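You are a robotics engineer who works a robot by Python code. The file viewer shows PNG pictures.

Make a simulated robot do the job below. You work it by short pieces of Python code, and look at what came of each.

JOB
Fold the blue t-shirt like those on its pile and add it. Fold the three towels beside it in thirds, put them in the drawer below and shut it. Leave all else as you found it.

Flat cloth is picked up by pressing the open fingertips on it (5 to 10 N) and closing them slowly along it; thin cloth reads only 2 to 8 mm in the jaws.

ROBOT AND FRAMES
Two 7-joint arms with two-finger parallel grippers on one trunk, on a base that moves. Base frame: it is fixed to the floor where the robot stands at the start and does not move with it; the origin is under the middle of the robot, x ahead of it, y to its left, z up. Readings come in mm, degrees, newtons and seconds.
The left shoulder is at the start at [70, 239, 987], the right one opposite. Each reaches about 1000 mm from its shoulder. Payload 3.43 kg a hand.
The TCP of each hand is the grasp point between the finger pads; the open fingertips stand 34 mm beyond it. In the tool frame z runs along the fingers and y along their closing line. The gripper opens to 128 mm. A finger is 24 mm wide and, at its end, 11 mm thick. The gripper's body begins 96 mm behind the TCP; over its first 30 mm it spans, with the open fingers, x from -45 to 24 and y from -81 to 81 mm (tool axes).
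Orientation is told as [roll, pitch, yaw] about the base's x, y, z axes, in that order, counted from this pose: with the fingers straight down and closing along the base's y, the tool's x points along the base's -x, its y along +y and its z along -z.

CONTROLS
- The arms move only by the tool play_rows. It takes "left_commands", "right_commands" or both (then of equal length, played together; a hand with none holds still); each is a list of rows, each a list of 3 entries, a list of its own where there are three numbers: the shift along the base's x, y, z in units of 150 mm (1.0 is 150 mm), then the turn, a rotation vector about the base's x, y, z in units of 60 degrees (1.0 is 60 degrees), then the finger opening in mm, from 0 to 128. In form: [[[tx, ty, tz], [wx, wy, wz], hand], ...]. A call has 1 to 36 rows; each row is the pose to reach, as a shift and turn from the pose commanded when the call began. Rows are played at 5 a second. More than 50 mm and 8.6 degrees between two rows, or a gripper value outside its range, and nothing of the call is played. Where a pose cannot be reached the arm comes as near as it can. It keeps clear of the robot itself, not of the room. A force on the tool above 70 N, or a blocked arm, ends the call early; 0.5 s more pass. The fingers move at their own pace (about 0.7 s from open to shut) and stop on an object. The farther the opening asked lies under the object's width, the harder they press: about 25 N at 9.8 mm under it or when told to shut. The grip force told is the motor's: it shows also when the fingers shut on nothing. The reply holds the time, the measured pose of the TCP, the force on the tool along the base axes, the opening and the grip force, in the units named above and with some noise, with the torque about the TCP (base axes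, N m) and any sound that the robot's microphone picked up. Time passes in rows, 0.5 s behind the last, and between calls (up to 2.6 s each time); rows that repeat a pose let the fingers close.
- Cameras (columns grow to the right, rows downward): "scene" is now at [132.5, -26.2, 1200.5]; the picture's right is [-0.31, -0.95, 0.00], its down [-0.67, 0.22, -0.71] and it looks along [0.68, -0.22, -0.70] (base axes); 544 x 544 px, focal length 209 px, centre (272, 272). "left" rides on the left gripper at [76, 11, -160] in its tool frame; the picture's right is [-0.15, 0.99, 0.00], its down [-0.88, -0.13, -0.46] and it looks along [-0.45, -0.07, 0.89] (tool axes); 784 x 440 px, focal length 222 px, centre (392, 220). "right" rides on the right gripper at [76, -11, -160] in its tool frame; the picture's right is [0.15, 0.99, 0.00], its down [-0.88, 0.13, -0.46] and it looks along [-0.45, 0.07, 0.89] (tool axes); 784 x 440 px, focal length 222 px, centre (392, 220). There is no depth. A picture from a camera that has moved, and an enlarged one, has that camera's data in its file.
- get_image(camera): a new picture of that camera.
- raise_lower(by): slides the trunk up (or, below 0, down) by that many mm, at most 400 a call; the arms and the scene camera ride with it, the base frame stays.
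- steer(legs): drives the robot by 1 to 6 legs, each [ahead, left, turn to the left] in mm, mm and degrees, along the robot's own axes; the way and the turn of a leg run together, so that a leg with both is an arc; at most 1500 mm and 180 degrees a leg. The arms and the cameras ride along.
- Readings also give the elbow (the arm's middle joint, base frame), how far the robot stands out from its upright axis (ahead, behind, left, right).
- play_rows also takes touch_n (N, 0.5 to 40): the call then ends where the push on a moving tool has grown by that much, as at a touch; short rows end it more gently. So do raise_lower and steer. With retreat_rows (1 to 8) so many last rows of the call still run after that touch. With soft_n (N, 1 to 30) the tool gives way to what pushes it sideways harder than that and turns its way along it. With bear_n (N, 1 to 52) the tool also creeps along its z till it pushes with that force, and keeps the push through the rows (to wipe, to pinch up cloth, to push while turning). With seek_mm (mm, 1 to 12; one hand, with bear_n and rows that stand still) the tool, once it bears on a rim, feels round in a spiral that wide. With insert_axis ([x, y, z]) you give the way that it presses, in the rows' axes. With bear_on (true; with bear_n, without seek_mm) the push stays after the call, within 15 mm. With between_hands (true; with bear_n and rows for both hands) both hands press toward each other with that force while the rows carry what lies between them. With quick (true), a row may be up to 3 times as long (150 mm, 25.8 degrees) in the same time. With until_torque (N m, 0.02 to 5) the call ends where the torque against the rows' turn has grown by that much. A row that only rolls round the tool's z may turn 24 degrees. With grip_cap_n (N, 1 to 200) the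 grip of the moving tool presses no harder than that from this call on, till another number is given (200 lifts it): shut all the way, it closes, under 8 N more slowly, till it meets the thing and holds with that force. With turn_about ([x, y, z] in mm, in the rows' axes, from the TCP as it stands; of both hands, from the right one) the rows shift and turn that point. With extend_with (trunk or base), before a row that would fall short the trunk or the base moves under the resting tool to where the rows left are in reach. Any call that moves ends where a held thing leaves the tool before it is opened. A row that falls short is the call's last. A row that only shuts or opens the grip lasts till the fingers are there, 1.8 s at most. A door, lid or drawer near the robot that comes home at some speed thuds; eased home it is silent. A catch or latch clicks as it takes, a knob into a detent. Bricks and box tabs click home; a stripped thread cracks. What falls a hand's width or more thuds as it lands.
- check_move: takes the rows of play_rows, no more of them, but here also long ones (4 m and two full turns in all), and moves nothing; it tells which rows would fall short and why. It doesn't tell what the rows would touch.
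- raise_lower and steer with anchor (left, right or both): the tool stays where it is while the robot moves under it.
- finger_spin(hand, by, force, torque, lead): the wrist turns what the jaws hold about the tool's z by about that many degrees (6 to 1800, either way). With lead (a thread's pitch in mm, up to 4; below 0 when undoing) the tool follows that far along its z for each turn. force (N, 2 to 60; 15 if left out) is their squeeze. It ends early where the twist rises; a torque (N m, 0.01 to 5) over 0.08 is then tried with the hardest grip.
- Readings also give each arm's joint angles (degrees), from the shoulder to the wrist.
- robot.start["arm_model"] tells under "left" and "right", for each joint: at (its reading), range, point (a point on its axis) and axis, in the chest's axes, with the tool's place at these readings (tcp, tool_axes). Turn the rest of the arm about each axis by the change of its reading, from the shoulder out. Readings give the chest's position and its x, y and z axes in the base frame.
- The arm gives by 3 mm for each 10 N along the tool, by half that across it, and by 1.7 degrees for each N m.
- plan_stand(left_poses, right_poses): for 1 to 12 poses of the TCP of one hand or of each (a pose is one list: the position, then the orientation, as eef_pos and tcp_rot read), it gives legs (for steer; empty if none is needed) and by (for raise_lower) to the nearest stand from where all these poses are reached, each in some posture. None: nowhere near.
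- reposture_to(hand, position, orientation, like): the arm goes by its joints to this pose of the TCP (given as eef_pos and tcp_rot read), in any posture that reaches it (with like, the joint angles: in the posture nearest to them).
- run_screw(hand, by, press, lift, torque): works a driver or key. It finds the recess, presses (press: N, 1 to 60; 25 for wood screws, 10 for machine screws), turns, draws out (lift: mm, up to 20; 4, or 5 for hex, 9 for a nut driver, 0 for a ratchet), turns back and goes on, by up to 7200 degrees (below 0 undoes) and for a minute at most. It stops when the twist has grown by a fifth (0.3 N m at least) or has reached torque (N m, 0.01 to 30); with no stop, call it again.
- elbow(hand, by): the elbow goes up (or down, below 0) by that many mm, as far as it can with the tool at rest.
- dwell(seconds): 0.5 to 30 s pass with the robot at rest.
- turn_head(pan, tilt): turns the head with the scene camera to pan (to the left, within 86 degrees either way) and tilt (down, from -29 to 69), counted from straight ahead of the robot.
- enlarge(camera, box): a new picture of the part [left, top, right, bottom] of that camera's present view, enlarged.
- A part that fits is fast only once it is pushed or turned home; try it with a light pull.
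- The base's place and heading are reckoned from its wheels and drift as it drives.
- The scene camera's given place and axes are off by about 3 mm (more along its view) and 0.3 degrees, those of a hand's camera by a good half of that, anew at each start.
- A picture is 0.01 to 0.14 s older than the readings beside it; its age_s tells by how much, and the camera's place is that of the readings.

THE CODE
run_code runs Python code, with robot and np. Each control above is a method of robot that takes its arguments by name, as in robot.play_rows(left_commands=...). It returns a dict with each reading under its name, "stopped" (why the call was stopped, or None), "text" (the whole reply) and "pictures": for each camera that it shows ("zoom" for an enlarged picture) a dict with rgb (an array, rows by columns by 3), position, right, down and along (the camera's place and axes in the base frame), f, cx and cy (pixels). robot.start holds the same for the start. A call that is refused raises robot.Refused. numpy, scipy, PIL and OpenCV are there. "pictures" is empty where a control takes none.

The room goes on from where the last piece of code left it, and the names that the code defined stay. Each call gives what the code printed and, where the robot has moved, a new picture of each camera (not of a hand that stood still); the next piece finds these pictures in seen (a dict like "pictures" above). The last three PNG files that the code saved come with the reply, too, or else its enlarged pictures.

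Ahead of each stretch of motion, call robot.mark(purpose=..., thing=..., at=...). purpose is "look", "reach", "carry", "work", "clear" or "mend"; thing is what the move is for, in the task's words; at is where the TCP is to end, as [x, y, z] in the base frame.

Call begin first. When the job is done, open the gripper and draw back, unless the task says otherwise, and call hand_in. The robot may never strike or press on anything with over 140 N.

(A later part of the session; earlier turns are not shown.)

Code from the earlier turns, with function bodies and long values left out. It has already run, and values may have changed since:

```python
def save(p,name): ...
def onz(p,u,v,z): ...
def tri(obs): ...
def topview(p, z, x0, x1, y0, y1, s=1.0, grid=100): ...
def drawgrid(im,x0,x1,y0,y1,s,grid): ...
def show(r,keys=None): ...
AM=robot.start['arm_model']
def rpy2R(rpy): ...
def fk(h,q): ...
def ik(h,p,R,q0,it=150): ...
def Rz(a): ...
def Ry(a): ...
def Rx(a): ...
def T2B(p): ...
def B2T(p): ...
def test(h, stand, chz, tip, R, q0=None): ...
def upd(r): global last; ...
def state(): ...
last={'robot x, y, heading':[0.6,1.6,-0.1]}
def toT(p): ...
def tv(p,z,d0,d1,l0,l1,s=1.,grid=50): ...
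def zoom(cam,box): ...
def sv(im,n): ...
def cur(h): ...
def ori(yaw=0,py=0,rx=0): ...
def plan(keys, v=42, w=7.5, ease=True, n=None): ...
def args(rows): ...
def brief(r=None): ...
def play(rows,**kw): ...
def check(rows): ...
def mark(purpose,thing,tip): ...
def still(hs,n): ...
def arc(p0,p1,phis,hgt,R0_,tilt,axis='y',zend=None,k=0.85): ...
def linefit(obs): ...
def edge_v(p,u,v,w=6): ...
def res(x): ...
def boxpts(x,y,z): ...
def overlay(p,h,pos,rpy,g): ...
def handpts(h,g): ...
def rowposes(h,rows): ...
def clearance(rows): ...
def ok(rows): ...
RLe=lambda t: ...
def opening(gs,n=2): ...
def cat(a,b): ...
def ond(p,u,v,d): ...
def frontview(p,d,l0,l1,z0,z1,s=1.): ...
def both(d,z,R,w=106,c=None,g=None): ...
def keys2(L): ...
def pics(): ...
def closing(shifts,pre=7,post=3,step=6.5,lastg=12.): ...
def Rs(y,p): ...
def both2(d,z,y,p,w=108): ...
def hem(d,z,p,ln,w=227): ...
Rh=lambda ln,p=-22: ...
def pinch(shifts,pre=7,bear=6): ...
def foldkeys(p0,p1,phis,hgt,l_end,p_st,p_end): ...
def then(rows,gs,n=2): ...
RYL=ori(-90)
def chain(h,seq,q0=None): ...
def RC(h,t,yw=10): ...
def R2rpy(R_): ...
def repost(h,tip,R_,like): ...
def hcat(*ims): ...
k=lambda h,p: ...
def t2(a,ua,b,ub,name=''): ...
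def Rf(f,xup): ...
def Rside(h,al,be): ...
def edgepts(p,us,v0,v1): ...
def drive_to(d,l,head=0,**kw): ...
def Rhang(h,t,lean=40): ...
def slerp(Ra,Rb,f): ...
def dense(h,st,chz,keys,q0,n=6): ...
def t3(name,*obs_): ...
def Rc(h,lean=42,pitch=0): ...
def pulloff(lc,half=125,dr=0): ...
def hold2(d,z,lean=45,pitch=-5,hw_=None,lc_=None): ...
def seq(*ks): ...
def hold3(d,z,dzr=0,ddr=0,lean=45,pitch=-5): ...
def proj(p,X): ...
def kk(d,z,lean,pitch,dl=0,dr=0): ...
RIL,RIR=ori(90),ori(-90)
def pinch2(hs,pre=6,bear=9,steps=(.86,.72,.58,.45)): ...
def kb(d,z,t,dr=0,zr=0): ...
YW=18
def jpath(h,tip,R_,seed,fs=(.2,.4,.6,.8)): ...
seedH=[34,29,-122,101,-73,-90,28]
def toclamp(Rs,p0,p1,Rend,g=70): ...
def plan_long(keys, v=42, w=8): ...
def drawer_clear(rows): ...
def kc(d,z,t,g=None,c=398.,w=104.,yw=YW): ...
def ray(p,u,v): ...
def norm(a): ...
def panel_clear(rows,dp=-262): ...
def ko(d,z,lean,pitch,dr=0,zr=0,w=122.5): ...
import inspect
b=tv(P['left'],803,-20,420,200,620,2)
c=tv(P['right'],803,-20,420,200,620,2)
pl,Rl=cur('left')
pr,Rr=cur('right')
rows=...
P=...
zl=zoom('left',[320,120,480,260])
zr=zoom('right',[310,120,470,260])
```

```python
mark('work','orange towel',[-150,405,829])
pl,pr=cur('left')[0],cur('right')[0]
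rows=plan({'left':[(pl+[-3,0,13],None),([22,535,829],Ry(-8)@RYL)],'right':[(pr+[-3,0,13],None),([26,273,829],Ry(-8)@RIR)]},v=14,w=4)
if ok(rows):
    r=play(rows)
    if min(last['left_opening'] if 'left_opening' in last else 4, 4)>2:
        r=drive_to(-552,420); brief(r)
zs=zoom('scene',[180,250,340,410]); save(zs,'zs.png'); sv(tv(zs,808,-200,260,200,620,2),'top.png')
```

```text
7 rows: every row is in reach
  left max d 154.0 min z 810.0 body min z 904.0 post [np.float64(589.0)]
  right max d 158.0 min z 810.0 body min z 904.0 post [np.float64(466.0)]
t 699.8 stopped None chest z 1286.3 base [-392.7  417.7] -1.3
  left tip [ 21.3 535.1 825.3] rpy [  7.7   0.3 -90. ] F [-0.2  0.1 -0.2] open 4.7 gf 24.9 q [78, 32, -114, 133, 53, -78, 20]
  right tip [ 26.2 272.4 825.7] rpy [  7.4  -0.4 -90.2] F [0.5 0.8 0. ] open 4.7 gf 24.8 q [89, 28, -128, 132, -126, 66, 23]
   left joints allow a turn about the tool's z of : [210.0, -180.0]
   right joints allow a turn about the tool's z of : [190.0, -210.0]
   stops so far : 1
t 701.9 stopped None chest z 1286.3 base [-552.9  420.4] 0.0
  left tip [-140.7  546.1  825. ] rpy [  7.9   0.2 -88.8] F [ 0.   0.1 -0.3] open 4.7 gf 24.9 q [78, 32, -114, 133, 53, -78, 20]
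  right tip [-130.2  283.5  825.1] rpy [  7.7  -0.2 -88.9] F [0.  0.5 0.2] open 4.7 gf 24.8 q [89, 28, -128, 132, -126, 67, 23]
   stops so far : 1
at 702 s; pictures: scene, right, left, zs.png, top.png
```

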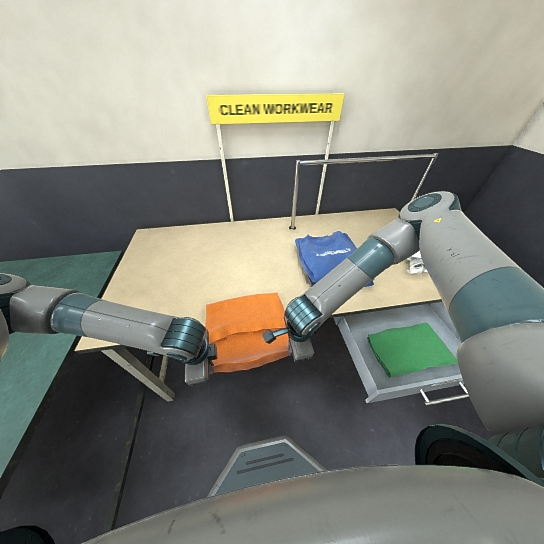

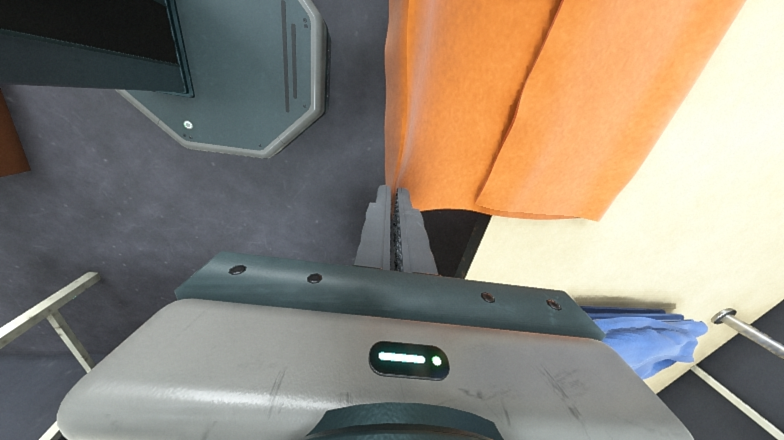

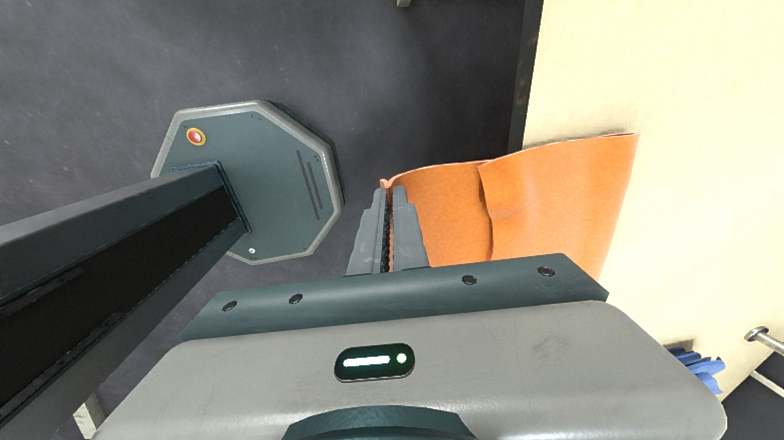

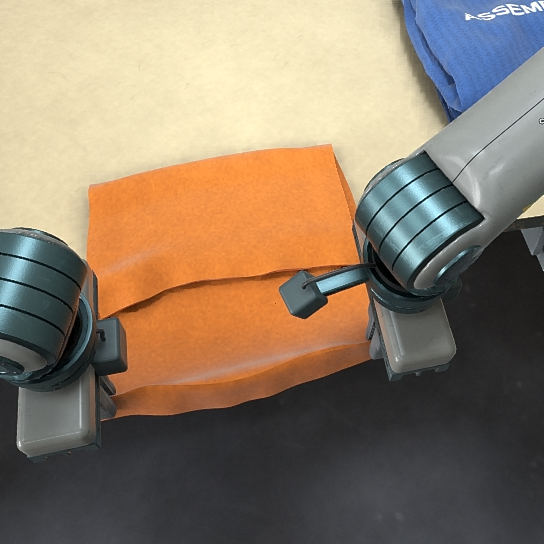

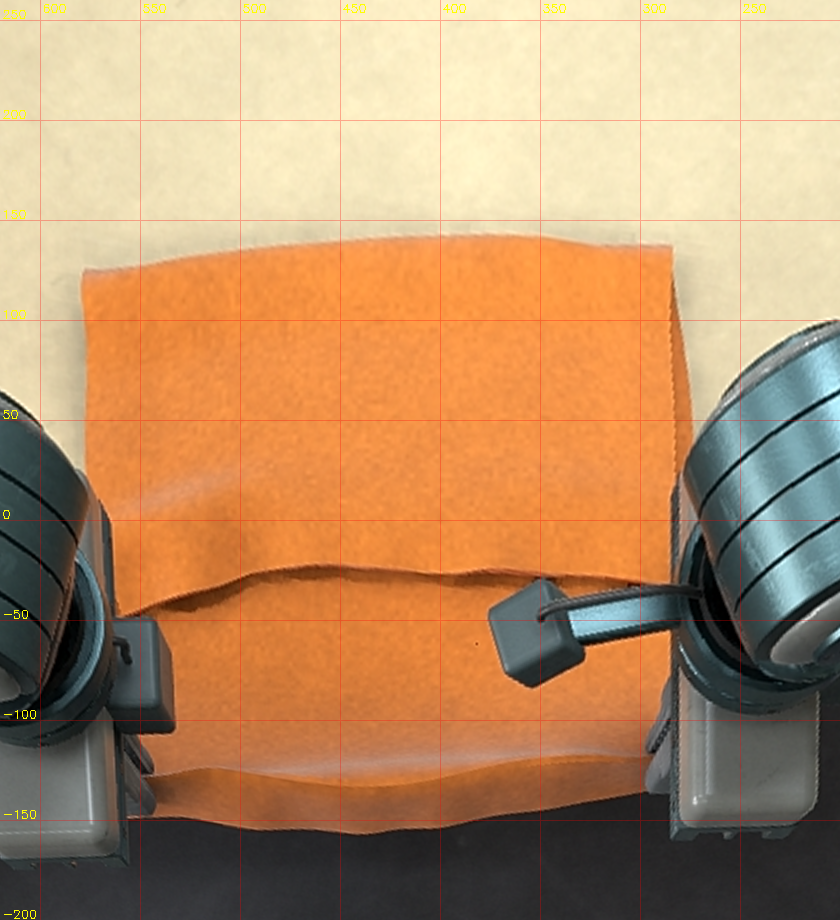

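```python
L_,R_c=seen['left'],seen['right']
print('edge L',onz(toT(L_),543,5,800.5),onz(toT(L_),524,140,800.5))
print('edge R',onz(toT(R_c),491,218,800.5),onz(toT(R_c),468,276,800.5))
print('crease L',onz(toT(L_),639,134,806),'crease R',onz(toT(R_c),598,220,806))
print('A edge L',onz(toT(L_),478,164,810),'A edge R',onz(toT(R_c),476,208,810))
sv(hcat(tv(L_,806,-170,170,440,620,2.5),tv(R_c,806,-170,170,220,400,2.5)),'top2.png')
```

```text
edge L [  3.9 679.6 800.5] [  3.1 575.4 800.5]
edge R [ -3.1 262.6 800.5] [ -1.6 172.7 800.5]
crease L [129.9 563.9 806. ] crease R [139.3 276.5 806. ]
A edge L [-49.9 561.1 810. ] A edge R [-33.  277.1 810. ]
at 702 s; pictures: top2.png
```

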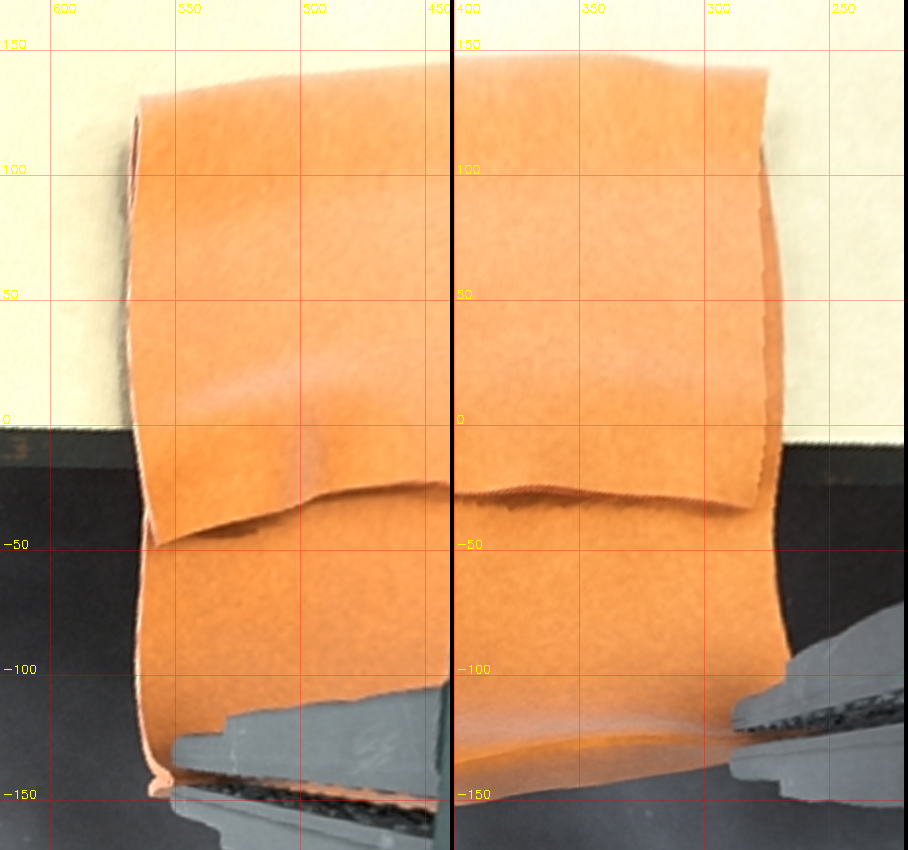

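```python
def kb2(d,z,t,dl=0,zl=0): return {'left':([d+dl,547,z+zl],Ry(t)@RYL),'right':([d,285,z],Ry(t)@RIR)}
rows=plan(seq(kb2(-136,832,-8,-4),kb2(-112,858,-4,-4),kb2(-76,883,2,-4),kb2(-34,892,10,-4),kb2(11,879,19,-4),kb2(38,855,26,-4),kb2(53,838,30,-4)),v=17,w=6)
print(len(rows['left']))
if ok(rows):
    mark('work','orange towel',[55,416,832])
    r=play(rows)
zl=zoom('left',[270,60,530,290]); zr=zoom('right',[260,60,520,290]); save(zl,'zl.png'); save(zr,'zr.png')
zs=zoom('scene',[180,250,340,410]); sv(tv(zs,815,-100,200,220,640,2),'top.png')
```

```text
17
17 rows: every row is in reach
  left max d 226.0 min z 830.0 body min z 910.0 post [np.float64(555.0)]
  right max d 230.0 min z 830.0 body min z 910.0 post [np.float64(412.0)]
t 705.9 stopped None chest z 1288.3 base [-552.9  420.4] 0.0
  left tip [ 49.  546.9 838.2] rpy [-29.9   0.1 -90. ] F [-1.   0.5 -0.4] open 4.7 gf 25.3 q [78, 16, -103, 58, 109, -92, -49]
  right tip [ 52.5 285.1 838.2] rpy [-29.7   0.3 -90. ] F [ 0.2  0.5 -0.6] open 4.7 gf 25.3 q [83, 14, -115, 57, -61, 86, -53]
   left joints allow a turn about the tool's z of : [120.0, -230.0]
   right joints allow a turn about the tool's z of : [230.0, -120.0]
   stops so far : 1
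at 706 s; pictures: scene, right, left, zl.png, zr.png, top.png
```

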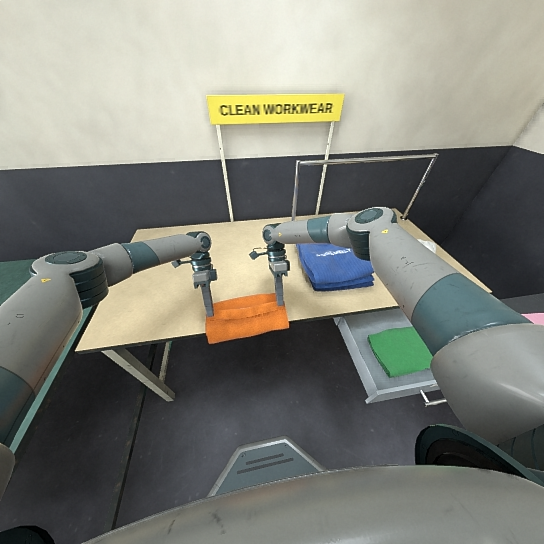

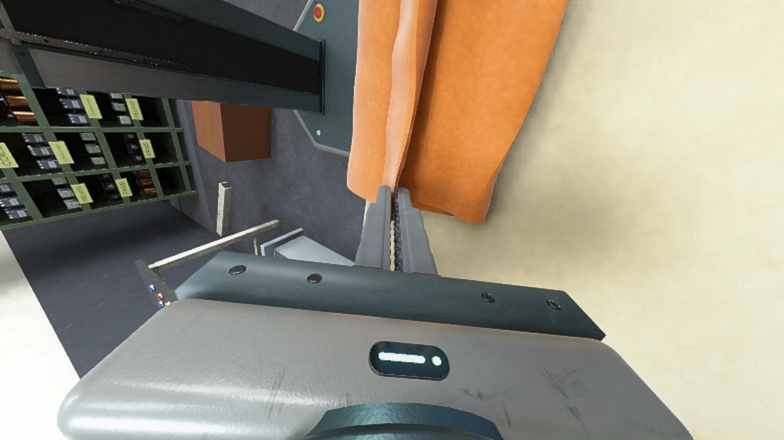

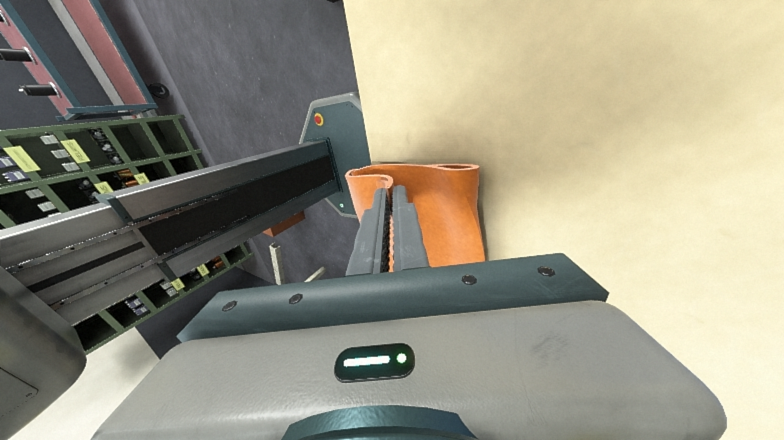

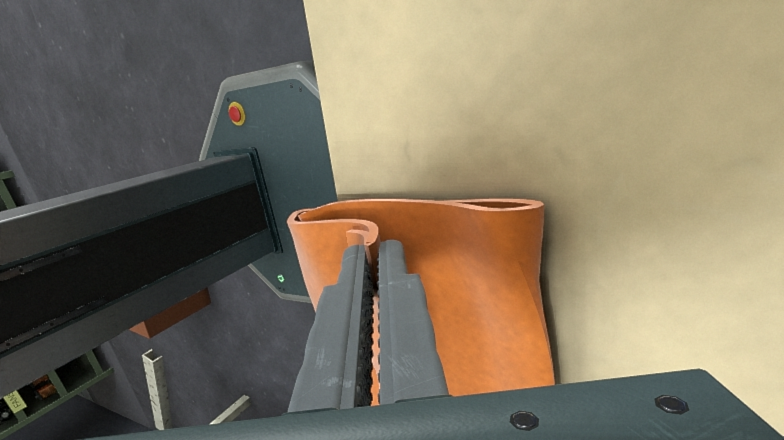

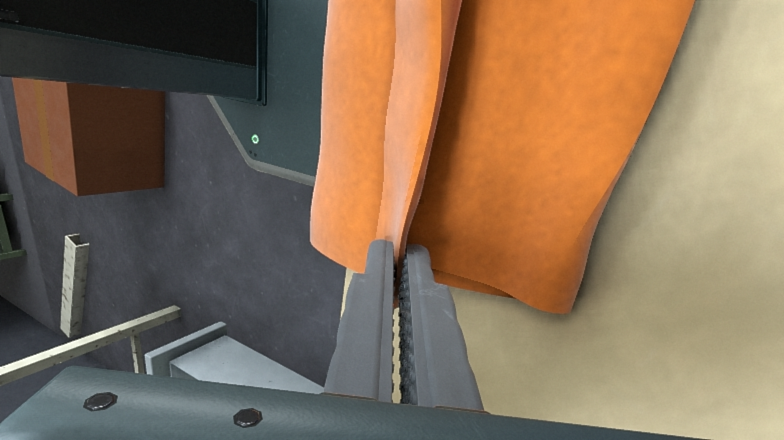

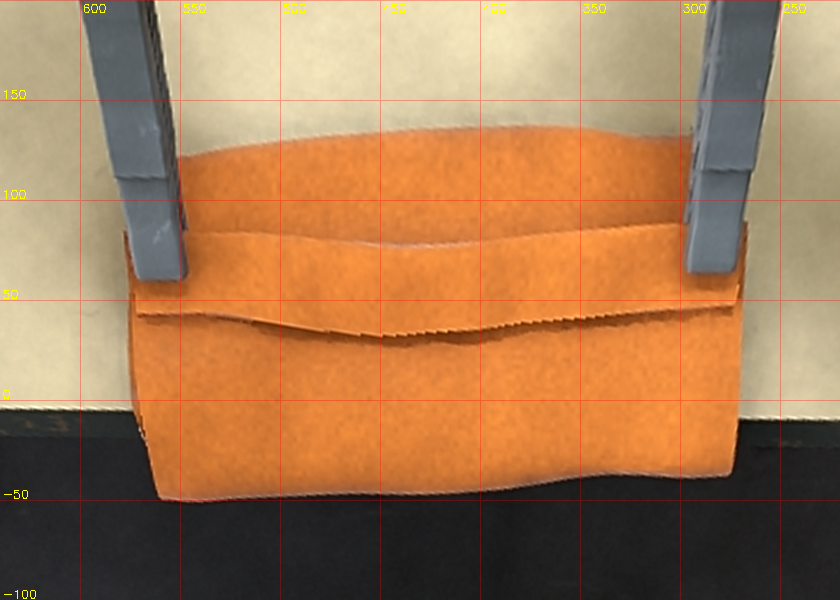

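```python
rows=plan(seq(kb2(61,832,31,-1)),v=6)
rows=then(rows,26,2)
if ok(rows):
    r=play(rows)
    mark('clear','orange towel',[130,416,880])
    rows=plan(seq(kb2(83,837,28,-2),kb2(118,844,18,-3),kb2(132,880,8,-3)),v=14,w=5)
    if ok(rows): r=play(rows)
zl=zoom('left',[270,0,560,290]); zr=zoom('right',[220,0,520,290]); save(zl,'zl.png'); save(zr,'zr.png')
zs=zoom('scene',[180,250,340,410]); sv(tv(zs,815,-100,200,220,640,2),'top.png')
```

```text
6 rows: every row is in reach
  left max d 240.0 min z 820.0 body min z 897.0 post [np.float64(546.0)]
  right max d 241.0 min z 820.0 body min z 897.0 post [np.float64(401.0)]
t 707.3 stopped None chest z 1288.3 base [-552.9  420.4] 0.0
  left tip [ 60.4 547.4 831.3] rpy [-31.   -0.2 -89.9] F [-0.9  0.7 -0.4] open 25.7 gf 0.0 q [77, 13, -103, 51, 109, -94, -53]
  right tip [ 61.6 284.7 831.4] rpy [-31.3  -0.2 -90.1] F [ 0.2  0.2 -0.8] open 25.7 gf 0.0 q [81, 12, -115, 50, -61, 89, -56]
   left_mean force : [-0.88, 0.77, -0.57]
   right_mean force : [0.31, 0.31, -0.8]
   left joints allow a turn about the tool's z of : [120.0, -240.0]
   right joints allow a turn about the tool's z of : [240.0, -110.0]
   stops so far : 1
9 rows: every row is in reach
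  left max d 252.0 min z 821.0 body min z 899.0 post [np.float64(529.0)]
  right max d 254.0 min z 821.0 body min z 899.0 post [np.float64(379.0)]
t 709.9 stopped None chest z 1286.8 base [-552.9  420.4] 0.0
  left tip [128.3 546.9 880.3] rpy [ -8.   0. -90.] F [-1.   0.5 -0.4] open 25.7 gf 0.0 q [86, 20, -105, 70, 98, -78, -41]
  right tip [132.  285.1 880. ] rpy [ -7.8   0.  -90.1] F [ 0.   0.1 -1. ] open 25.7 gf 0.1 q [92, 18, -118, 70, -72, 70, -44]
   left joints allow a turn about the tool's z of : [130.0, -220.0]
   right joints allow a turn about the tool's z of : [220.0, -130.0]
   stops so far : 1
at 710 s; pictures: scene, right, left, zl.png, zr.png, top.png
```

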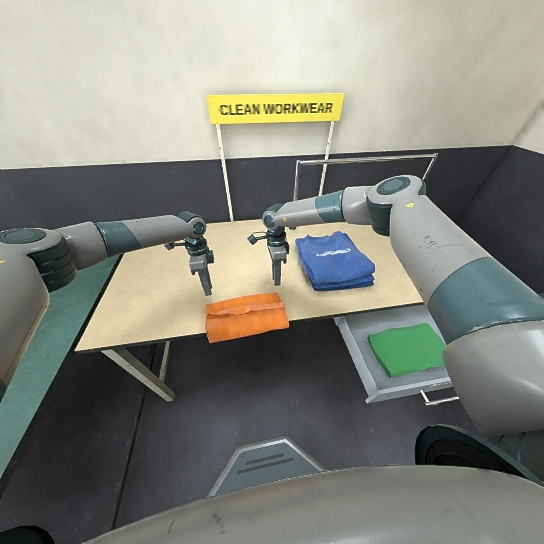

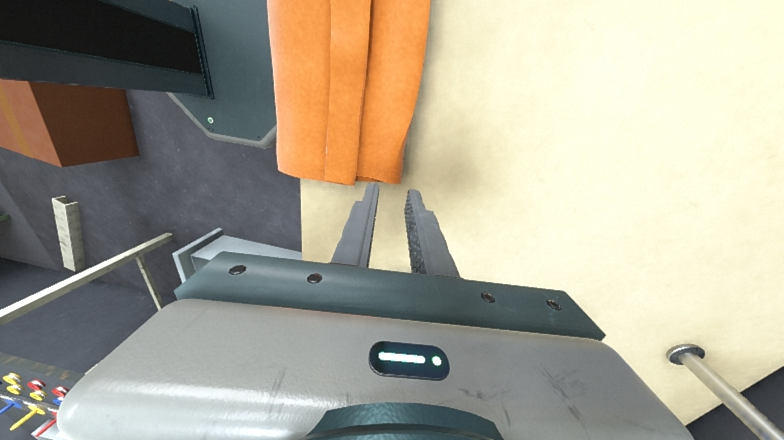

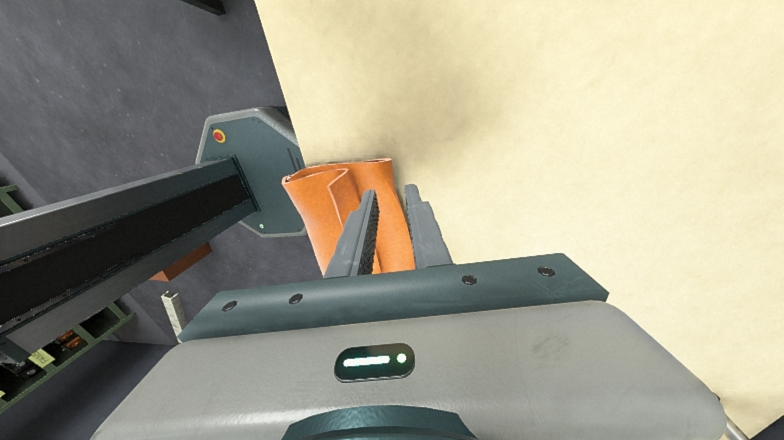

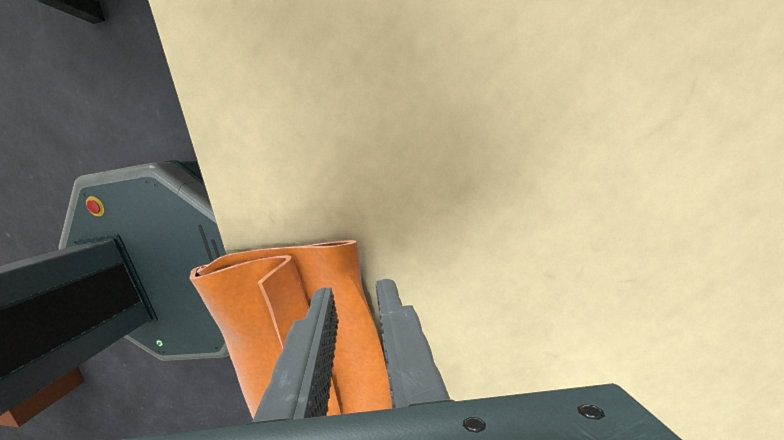

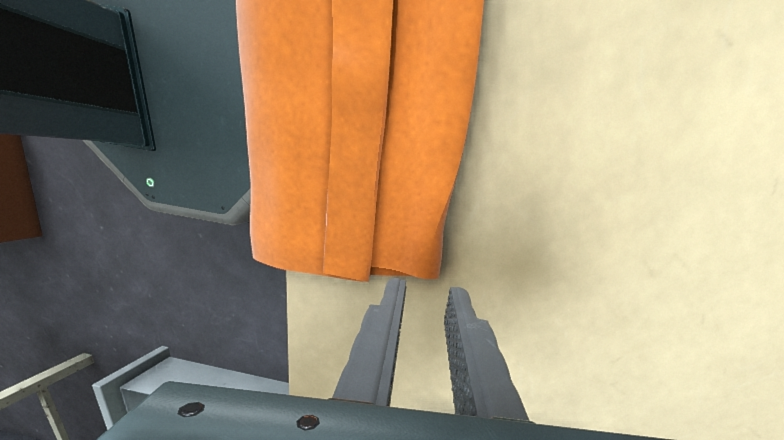

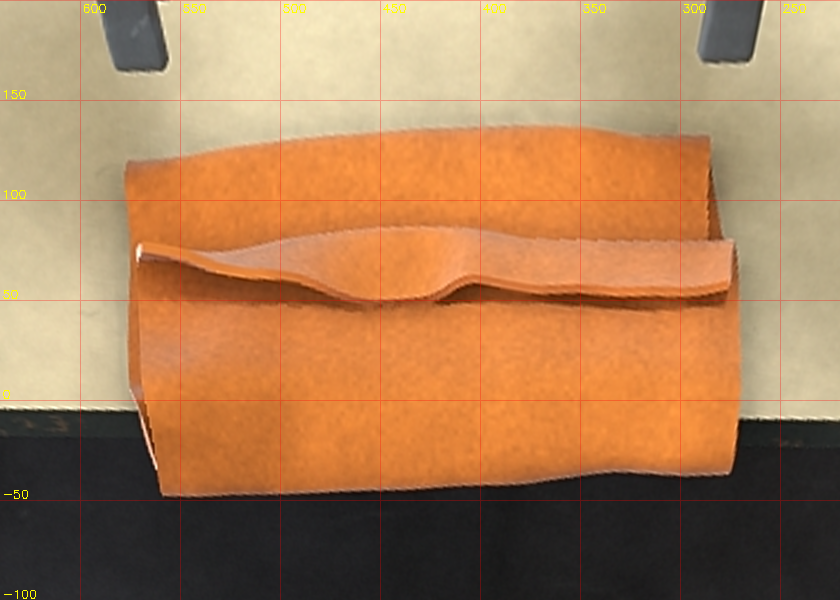

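```python
zs=zoom('scene',[195,275,300,355]); save(zs,'zs.png')
zl=zoom('left',[270,130,420,230]); save(zl,'zl.png')
zr=zoom('right',[260,80,440,200]); save(zr,'zr.png')
```

```text
at 710 s; pictures: zs.png, zl.png, zr.png
```

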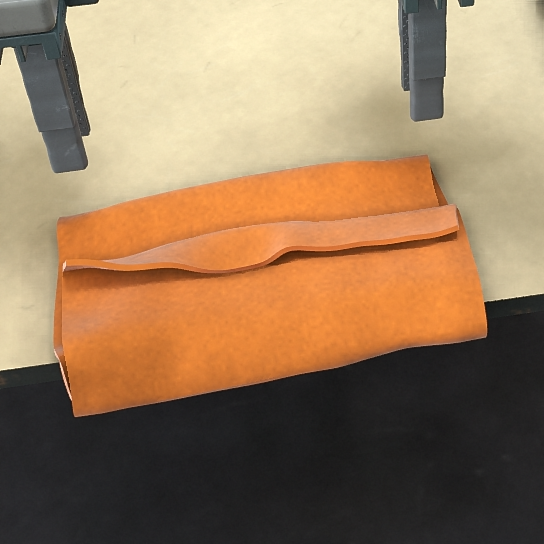

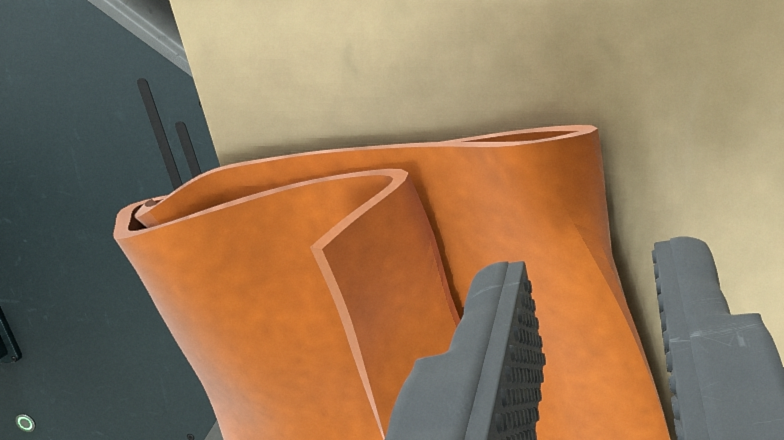

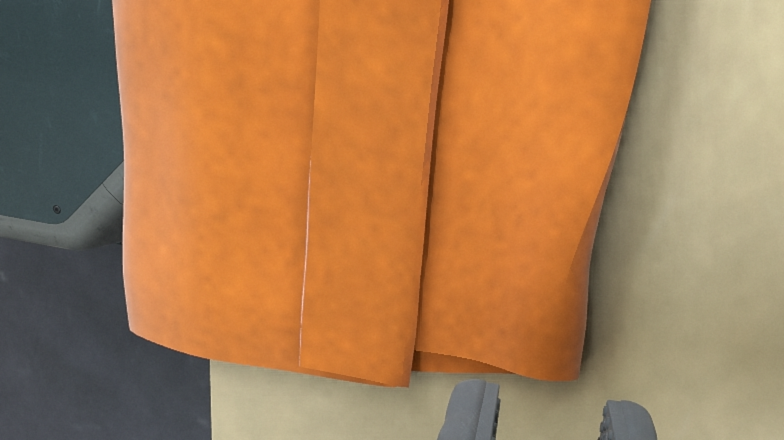

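```python
t3('hem left corner',(zl,316,248),(zs,64,263))
t3('hem right corner',(zr,300,367),(zs,458,229))
t3('hem right crease',(zr,409,386),(zs,457,206))
t3('near fold left',(zl,116,236),(zs,75,416))
t3('near fold right',(zr,130,331),(zs,486,337))
t3('far crease left',(zl,598,128),(zs,59,218))
t3('far crease right',(zr,580,379),(zs,429,156))
def onl(p,u,v,l):
    o,dv=ray(toT(p),u,v); return (o+dv*(l-o[1])/dv[1]).round(1)
for uv in [(316,248),(360,205),(405,174),(300,185),(200,215),(125,237),(300,155),(220,170),(450,143),(590,128)]: print(uv,onl(zl,*uv,562))
```

```text
hem left corner [ 52.2 559.2 851.4] [3.2 3.2]
hem right corner [ 46.3 276.3 830.9] [2.6 2.6]
hem right crease [ 78.1 270.3 815.3] [1.8 1.8]
near fold left [-38.5 556.7 802.3] [5.2 5.2]
near fold right [-29.1 269.3 802.7] [4.1 4.1]
far crease left [120.6 573.1 815.7] [3.6 3.6]
far crease right [134.7 281.7 810.4] [1.5 1.5]
(316, 248) [ 63.  562.  870.3]
(360, 205) [ 61.1 562.  836.7]
(405, 174) [ 64.  562.  808.3]
(300, 185) [ 31.1 562.  806.8]
(200, 215) [ 10.8 562.  828.5]
(125, 237) [ -3.4 562.  842.9]
(300, 155) [ 12.2 562.  763.9]
(220, 170) [-12.8 562.  772.3]
(450, 143) [ 67.6 562.  773.8]
(590, 128) [112.8 562.  776.6]
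at 710 s; pictures: none, as the robot has not moved
```

```python
def ks(d,z,t,g,ll=512,lr=325): return {'left':([d,ll,z],Ry(t)@RYL,g),'right':([d,lr,z-2],Ry(t)@RIR,g)}
rows=plan(seq(ks(70,876,2,14,530,305),ks(22,858,0,8,516,321),ks(12,830,-4,8),ks(32,821,-4,8),ks(75,818,2,8),ks(112,817,10,8),ks(130,832,10,14),ks(134,875,6,26)),v=18,w=5)
print(len(rows['left']))
if ok(rows):
    mark('mend','orange towel',[115,418,817])
    r=play(rows)
zl=zoom('left',[240,0,560,290]); zr=zoom('right',[220,0,520,290]); save(zl,'zl.png'); save(zr,'zr.png')
zs=zoom('scene',[180,250,340,410]); sv(tv(zs,815,-100,200,220,640,2),'top.png')
```

```text
21
21 rows: every row is in reach
  left max d 243.0 min z 814.0 body min z 906.0 post [np.float64(508.0)]
  right max d 243.0 min z 812.0 body min z 904.0 post [np.float64(402.0)]
t 714.7 stopped None chest z 1284.4 base [-552.9  420.4] 0.0
  left tip [134.4 512.1 874.7] rpy [ -6.    0.  -90.1] F [-0.7  0.5 -0.3] open 25.0 gf 0.1 q [86, 16, -106, 69, 97, -76, -38]
  right tip [134.2 325.1 873.6] rpy [ -6.2  -0.1 -90.1] F [ 0.1 -0.  -0.7] open 25.0 gf 0.0 q [90, 15, -115, 69, -75, 71, -40]
   left joints allow a turn about the tool's z of : [130.0, -210.0]
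   right joints allow a turn about the tool's z of : [220.0, -130.0]
   stops so far : 1
at 715 s; pictures: scene, right, left, zl.png, zr.png, top.png
```

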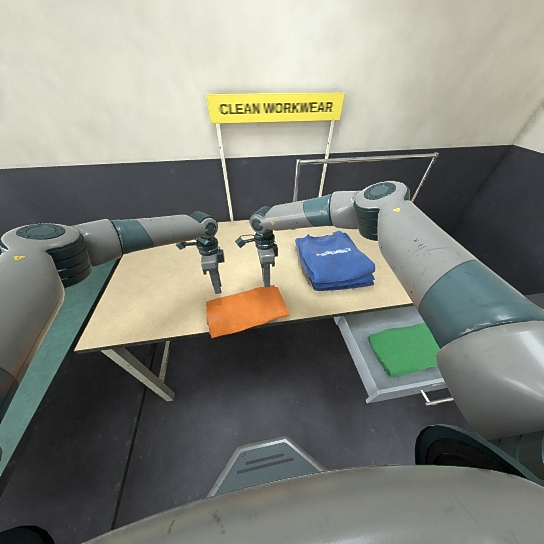

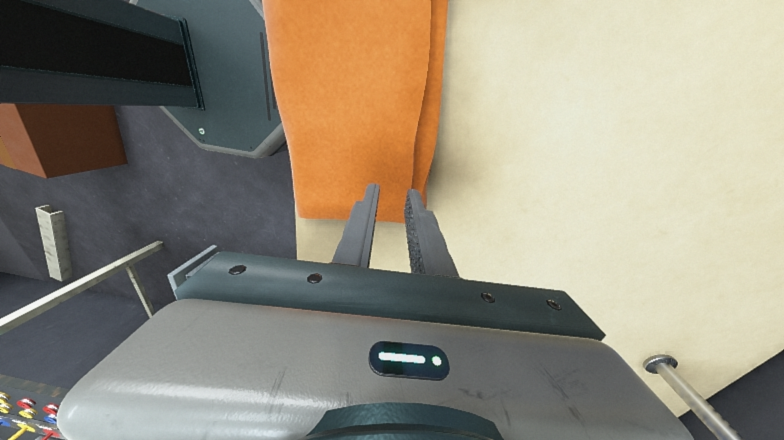

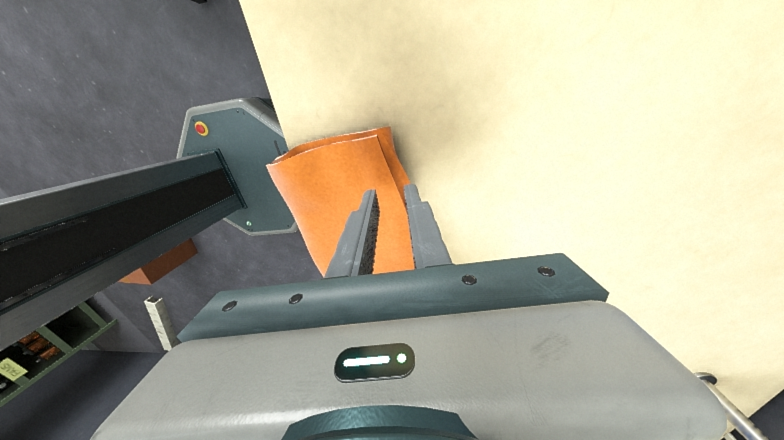

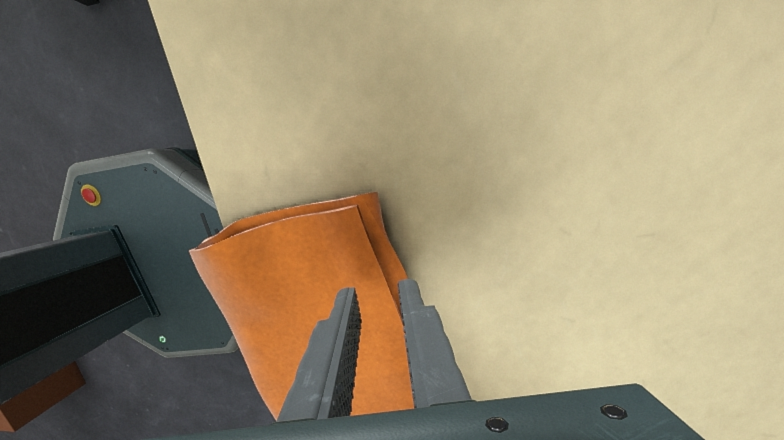

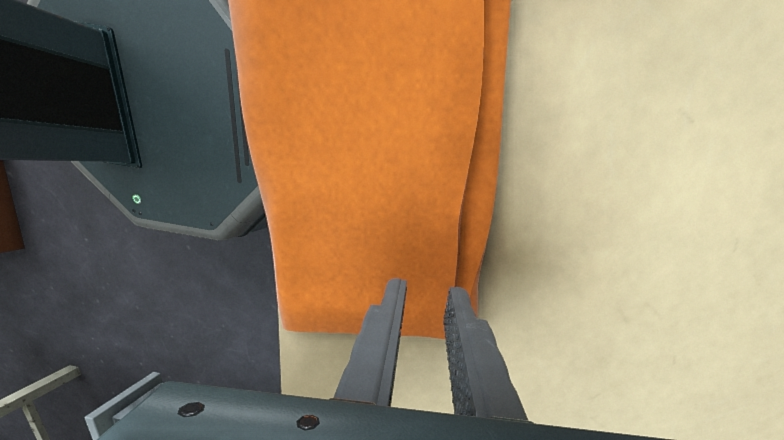

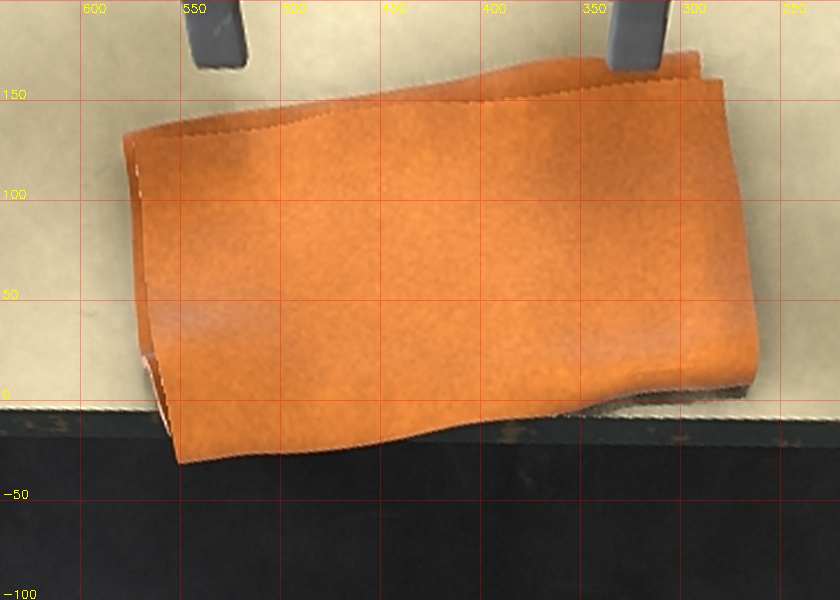

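```python
mark('mend','orange towel',[14,305,812])
rows=plan({'left':[([60,520,856],Rz(2)@RYL,16),([30,523,822],Rz(4)@RYL,14)],'right':[([72,305,858],Rz(2)@RIR,16),([56,298,824],Rz(4)@RIR,14)]},v=24)
if ok(rows):
    r=play(rows)
    pl,pr=cur('left')[0],cur('right')[0]
    r2=plan({'left':[(pl+[-5,2,0],Rz(-3)@RYL,14)],'right':[(pr+[-42,3,0],Rz(-3)@RIR,14)]},v=9)
    rows=cat(still(['left','right'],5),r2)
    r=play(rows,bear_n=4)
zs=zoom('scene',[180,250,340,410]); sv(tv(zs,812,-100,200,220,640,2),'top.png')
zl=zoom('left',[280,100,560,290]); zr=zoom('right',[280,60,560,290]); save(zl,'zl.png'); save(zr,'zr.png')
```

```text
7 rows: every row is in reach
  left max d 219.0 min z 822.0 body min z 916.0 post [np.float64(527.0)]
  right max d 220.0 min z 824.0 body min z 918.0 post [np.float64(422.0)]
t 716.7 stopped None chest z 1285.1 base [-552.9  420.4] 0.0
  left tip [ 29.2 523.2 822.4] rpy [  0.1   0.2 -86.1] F [-0.4  0.3  0.2] open 16.0 gf 0.1 q [84, 25, -112, 98, 81, -66, -10]
  right tip [ 55.2 297.8 823.7] rpy [  0.   0. -86.] F [ 0.   0.4 -0.2] open 16.0 gf 0.0 q [91, 23, -122, 93, -91, 58, -23]
   left joints allow a turn about the tool's z of : [160.0, -190.0]
   right joints allow a turn about the tool's z of : [190.0, -140.0]
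   stops so far : 1
t 719.6 stopped None chest z 1285.1 base [-552.8  420.4] 0.0
  left tip [ 25.2 524.7 812.1] rpy [  0.1   0.  -92.8] F [ 0.5 -0.3  3.4] open 12.9 gf 0.3 q [84, 25, -113, 98, 80, -66, -17]
  right tip [ 14.1 301.3 812.7] rpy [  0.3   0.1 -93. ] F [1.5 0.1 2.4] open 13.7 gf 0.0 q [90, 24, -123, 101, -97, 57, -8]
   left joints allow a turn about the tool's z of : [150.0, -190.0]
   right joints allow a turn about the tool's z of : [180.0, -160.0]
   stops so far : 1
at 720 s; pictures: scene, right, left, top.png, zl.png, zr.png
```

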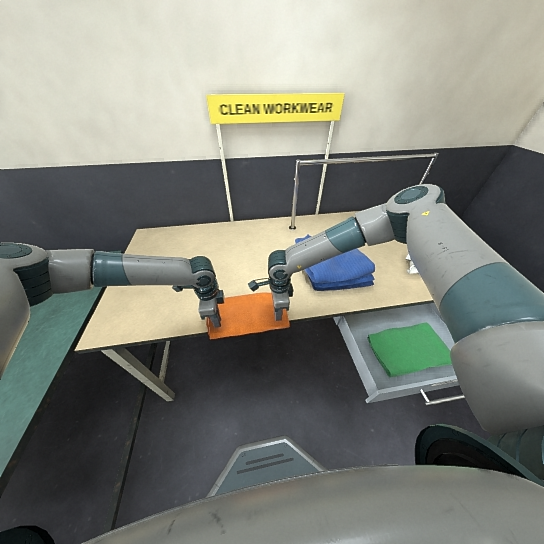

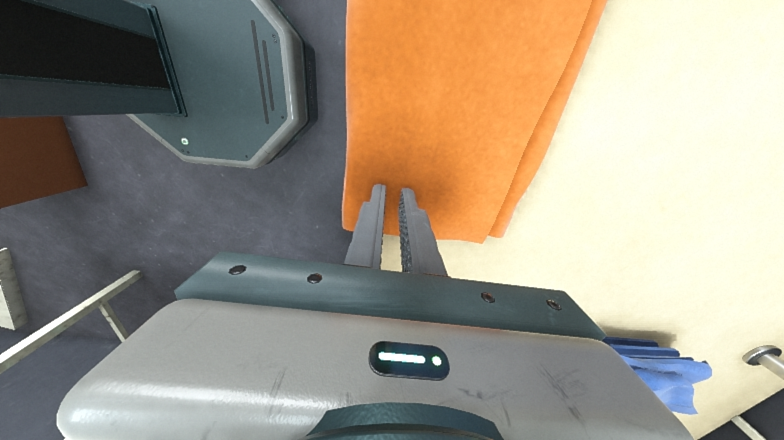

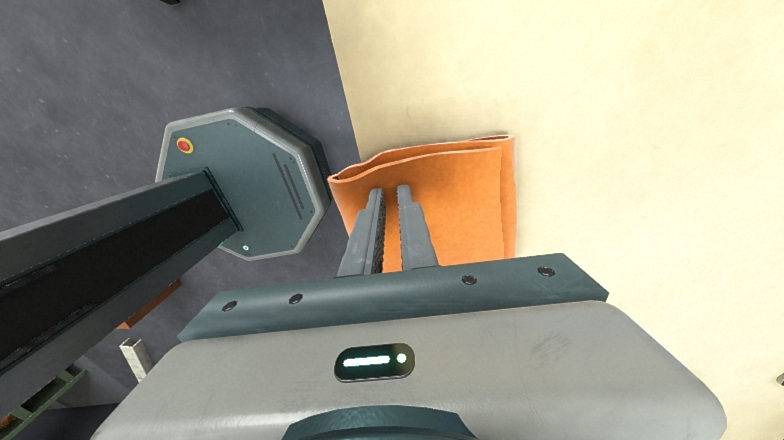

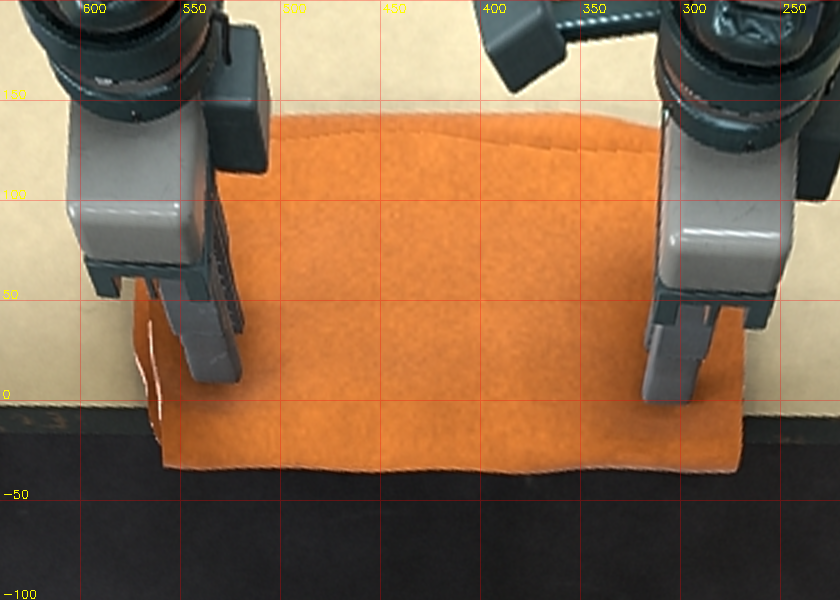

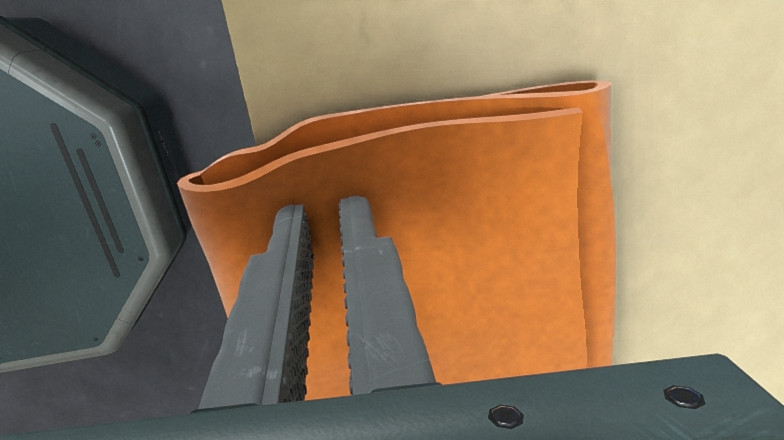

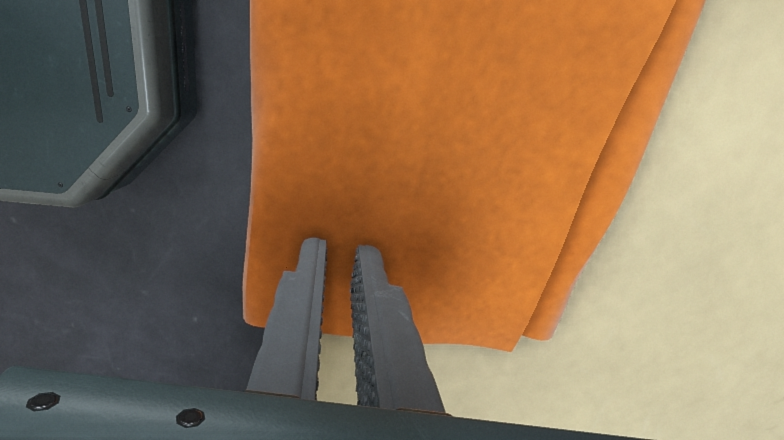

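```python
cO=413.
tl,tr=[-85,cO+121,805],[-85,cO-121,805]
Rl=jpath('left',tl,RC('left',-93,YW),seedH); Rr=jpath('right',tr,RC('right',-93,YW),seedH)
pl,R_l=cur('left'); pr,R_r=cur('right')
def toclamp2(Rs,p0,R0_,p1,Rend,g=70):
    ks=[(p0+[-2,0,26],R0_,16)]
    p1=np.array(p1,float)
    for R_,f,zz in zip(Rs,(.25,.6,.9,1.),(868,872,858,828)):
        p=p0+(p1-p0)*f; p[2]=zz; ks.append((p,R_,16+(g-16)*f))
    return ks+[(p1,Rend,g)]
rows=plan_long({'left':toclamp2(Rl,pl,R_l,tl,RC('left',-93,YW)),'right':toclamp2(Rr,pr,R_r,tr,RC('right',-93,YW))},v=30,w=7.6)
print(len(rows['left']),ok(rows)); drawer_clear(rows)
for h in rows: print([round(np.linalg.norm(x[1])*60) for x in rows[h]])
```

```text
left [  84.   25. -113.   98.   80.  -66.  -17.] [  38.   35. -122.  106.  -74.  -90.   29.] 0.0 0.0
right [  90.   24. -123.  101.  -97.   57.   -8.] [  38.   37. -122.  107.  -75.  -90.   30.] 0.1 0.0
26 rows: left hand would fall short: row 17, 18, 19, 20, 21, 22, 23 (row 17: joint 3, 6 at its end (1 is at the shoulder); short by 8.0 mm and 4.0 degrees; another posture of the arm reaches the last pose; with extend_with the robot looks for a place from which the rows are in reach)
  left max d 106.0 min z 714.0 body min z 714.0 post [np.float64(622.0)]
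  right max d 94.0 min z 714.0 body min z 714.0 post [np.float64(528.0)]
26 False
  left lowest over drawer None lowest over table 830.0
  right lowest over drawer 807.0 lowest over table 831.0
[0, 1, 4, 9, 14, 20, 25, 29, 33, 36, 40, 43, 47, 51, 55, 59, 62, 66, 70, 74, 78, 81, 85, 89, 92, 94]
[0, 1, 7, 14, 24, 33, 41, 49, 55, 62, 68, 75, 82, 89, 96, 103, 110, 117, 124, 131, 138, 145, 151, 158, 163, 165]
at 720 s; pictures: scene
```

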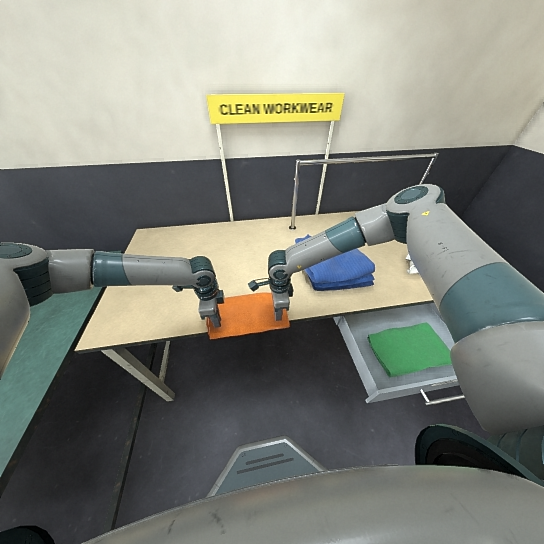

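```python
Re=RC('left',-93,YW)
st=B2T([*last['robot x, y, heading'][:2],0])[:2]; chz=last['chest position'][2]
for name,Rs in [('slerp',[slerp(R_l,Re,f) for f in (.2,.4,.6,.8)]),('jp',Rl)]:
    ks=toclamp2(Rs,pl,R_l,tl,Re)
    print(name,[k[1][:,2].round(2).tolist() for k in ks])
    dense('left',st,chz,[(pl,R_l)]+[(k[0],k[1]) for k in ks],last['left_joint angles'])
    rows=plan_long({'left':ks,'right':toclamp2(Rr,pr,R_r,tr,RC('right',-93,YW))},v=30,w=7.6)
    print(ok(rows))
print(AM['left']['range'])
```

```text
slerp [[0.0, -0.0, -1.0], [0.31, -0.06, -0.95], [0.59, -0.13, -0.8], [0.8, -0.2, -0.56], [0.93, -0.26, -0.27], [0.95, -0.31, 0.05]]
    [ 23.2 524.7 838.1] [  86.   25. -112.   99.   82.  -67.  -17.] 0 [ -83.  816. 1243.]
    [ -2.4 527.1 868. ] [  87.   31. -115.  121.   54.  -68.    5.] 0 [-101.  857. 1252.]
    [-40.9 530.3 872. ] [  78.   34. -119.  136.   20.  -81.   20.] 0 [-120.  875. 1197.]
    [-74.  533.1 858. ] [  65.   34. -127.  138.  -17.  -94.   22.] 0 [-157.  881. 1110.]
    [-85. 534. 828.] [  53.   34. -132.  126.  -48.  -96.   24.] 0 [-201.  880. 1045.]
    [-85. 534. 805.] [  45.   31. -133.  106.  -69.  -99.   32.] 0 [-229.  859. 1000.]
26 rows: every row is in reach
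  left max d 106.0 min z 714.0 body min z 714.0 post [np.float64(622.0)]
  right max d 94.0 min z 714.0 body min z 714.0 post [np.float64(528.0)]
True
jp [[0.0, -0.0, -1.0], [0.3, 0.17, -0.94], [0.6, 0.2, -0.78], [0.83, 0.1, -0.54], [0.96, -0.1, -0.26], [0.95, -0.31, 0.05]]
    [ 23.2 524.7 838.1] [  86.   25. -112.   99.   82.  -67.  -17.] 0 [ -83.  816. 1243.]
    [ -2.4 527.1 868. ] [  90.   21. -118.  116.   61.  -78.    7.] 0 [ -71.  785. 1269.]
    [-40.9 530.3 872. ] [  86.   14. -126.  130.   38.  -97.   26.] 0 [ -63.  742. 1237.]
    [-74.  533.1 858. ] [  80.    4. -145.  134.   16. -113.   45.] 7.9 [ -64.  671. 1186.]
    [-85. 534. 828.] [  53.   26. -134.  124.  -40. -111.   15.] 18.7 [-177.  824. 1030.]
    [-85. 534. 805.] [  49.   26. -141.  107.  -64. -106.   35.] 0 [-199.  832. 1011.]
26 rows: left hand would fall short: row 17, 18, 19, 20, 21, 22, 23 (row 17: joint 3, 6 at its end (1 is at the shoulder); short by 8.0 mm and 4.0 degrees; another posture of the arm reaches the last pose; with extend_with the robot looks for a place from which the rows are in reach)
  left max d 106.0 min z 714.0 body min z 714.0 post [np.float64(622.0)]
  right max d 94.0 min z 714.0 body min z 714.0 post [np.float64(528.0)]
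False
[[-66.0, 170.0], [-23.0, 147.0], [-147.0, 147.0], [2.0, 144.0], [-164.0, 164.0], [-115.0, 115.0], [-172.0, 172.0]]
at 720 s; pictures: scene
```

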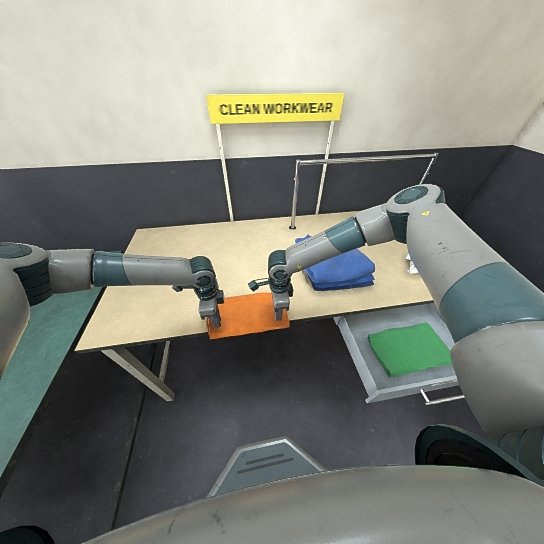

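```python
ks=toclamp2([slerp(R_l,Re,f) for f in (.2,.4,.6,.8)],pl,R_l,tl,Re)
rows=plan_long({'left':ks,'right':toclamp2(Rr,pr,R_r,tr,RC('right',-93,YW))},v=30,w=7.6)
if ok(rows):
    drawer_clear(rows)
    mark('reach','orange towel',[-8,cO,806])
    r=play(rows)
    zl=zoom('left',[290,70,490,290]); zr=zoom('right',[290,70,490,290]); save(zl,'zl.png'); save(zr,'zr.png')
    sv(hcat(frontview(zl,-30,440,620,740,860,3.5),frontview(zr,-30,210,390,740,860,3.5)),'front.png')
```

```text
26 rows: every row is in reach
  left max d 106.0 min z 714.0 body min z 714.0 post [np.float64(622.0)]
  right max d 94.0 min z 714.0 body min z 714.0 post [np.float64(528.0)]
  left lowest over drawer None lowest over table 830.0
  right lowest over drawer 807.0 lowest over table 831.0
Traceback (most recent call last):
  File "code232", line 6, in <module>
    r=play(rows)
  File "code13", line 52, in play
    r=upd(robot.play_rows(**args(rows),**kw))
          ~~~~~~~~~~~~~~~^^^^^^^^^^^^^^^^^^^
Refused: row 5 steps farther than a row can; nothing moved
at 720 s; pictures: scene
```

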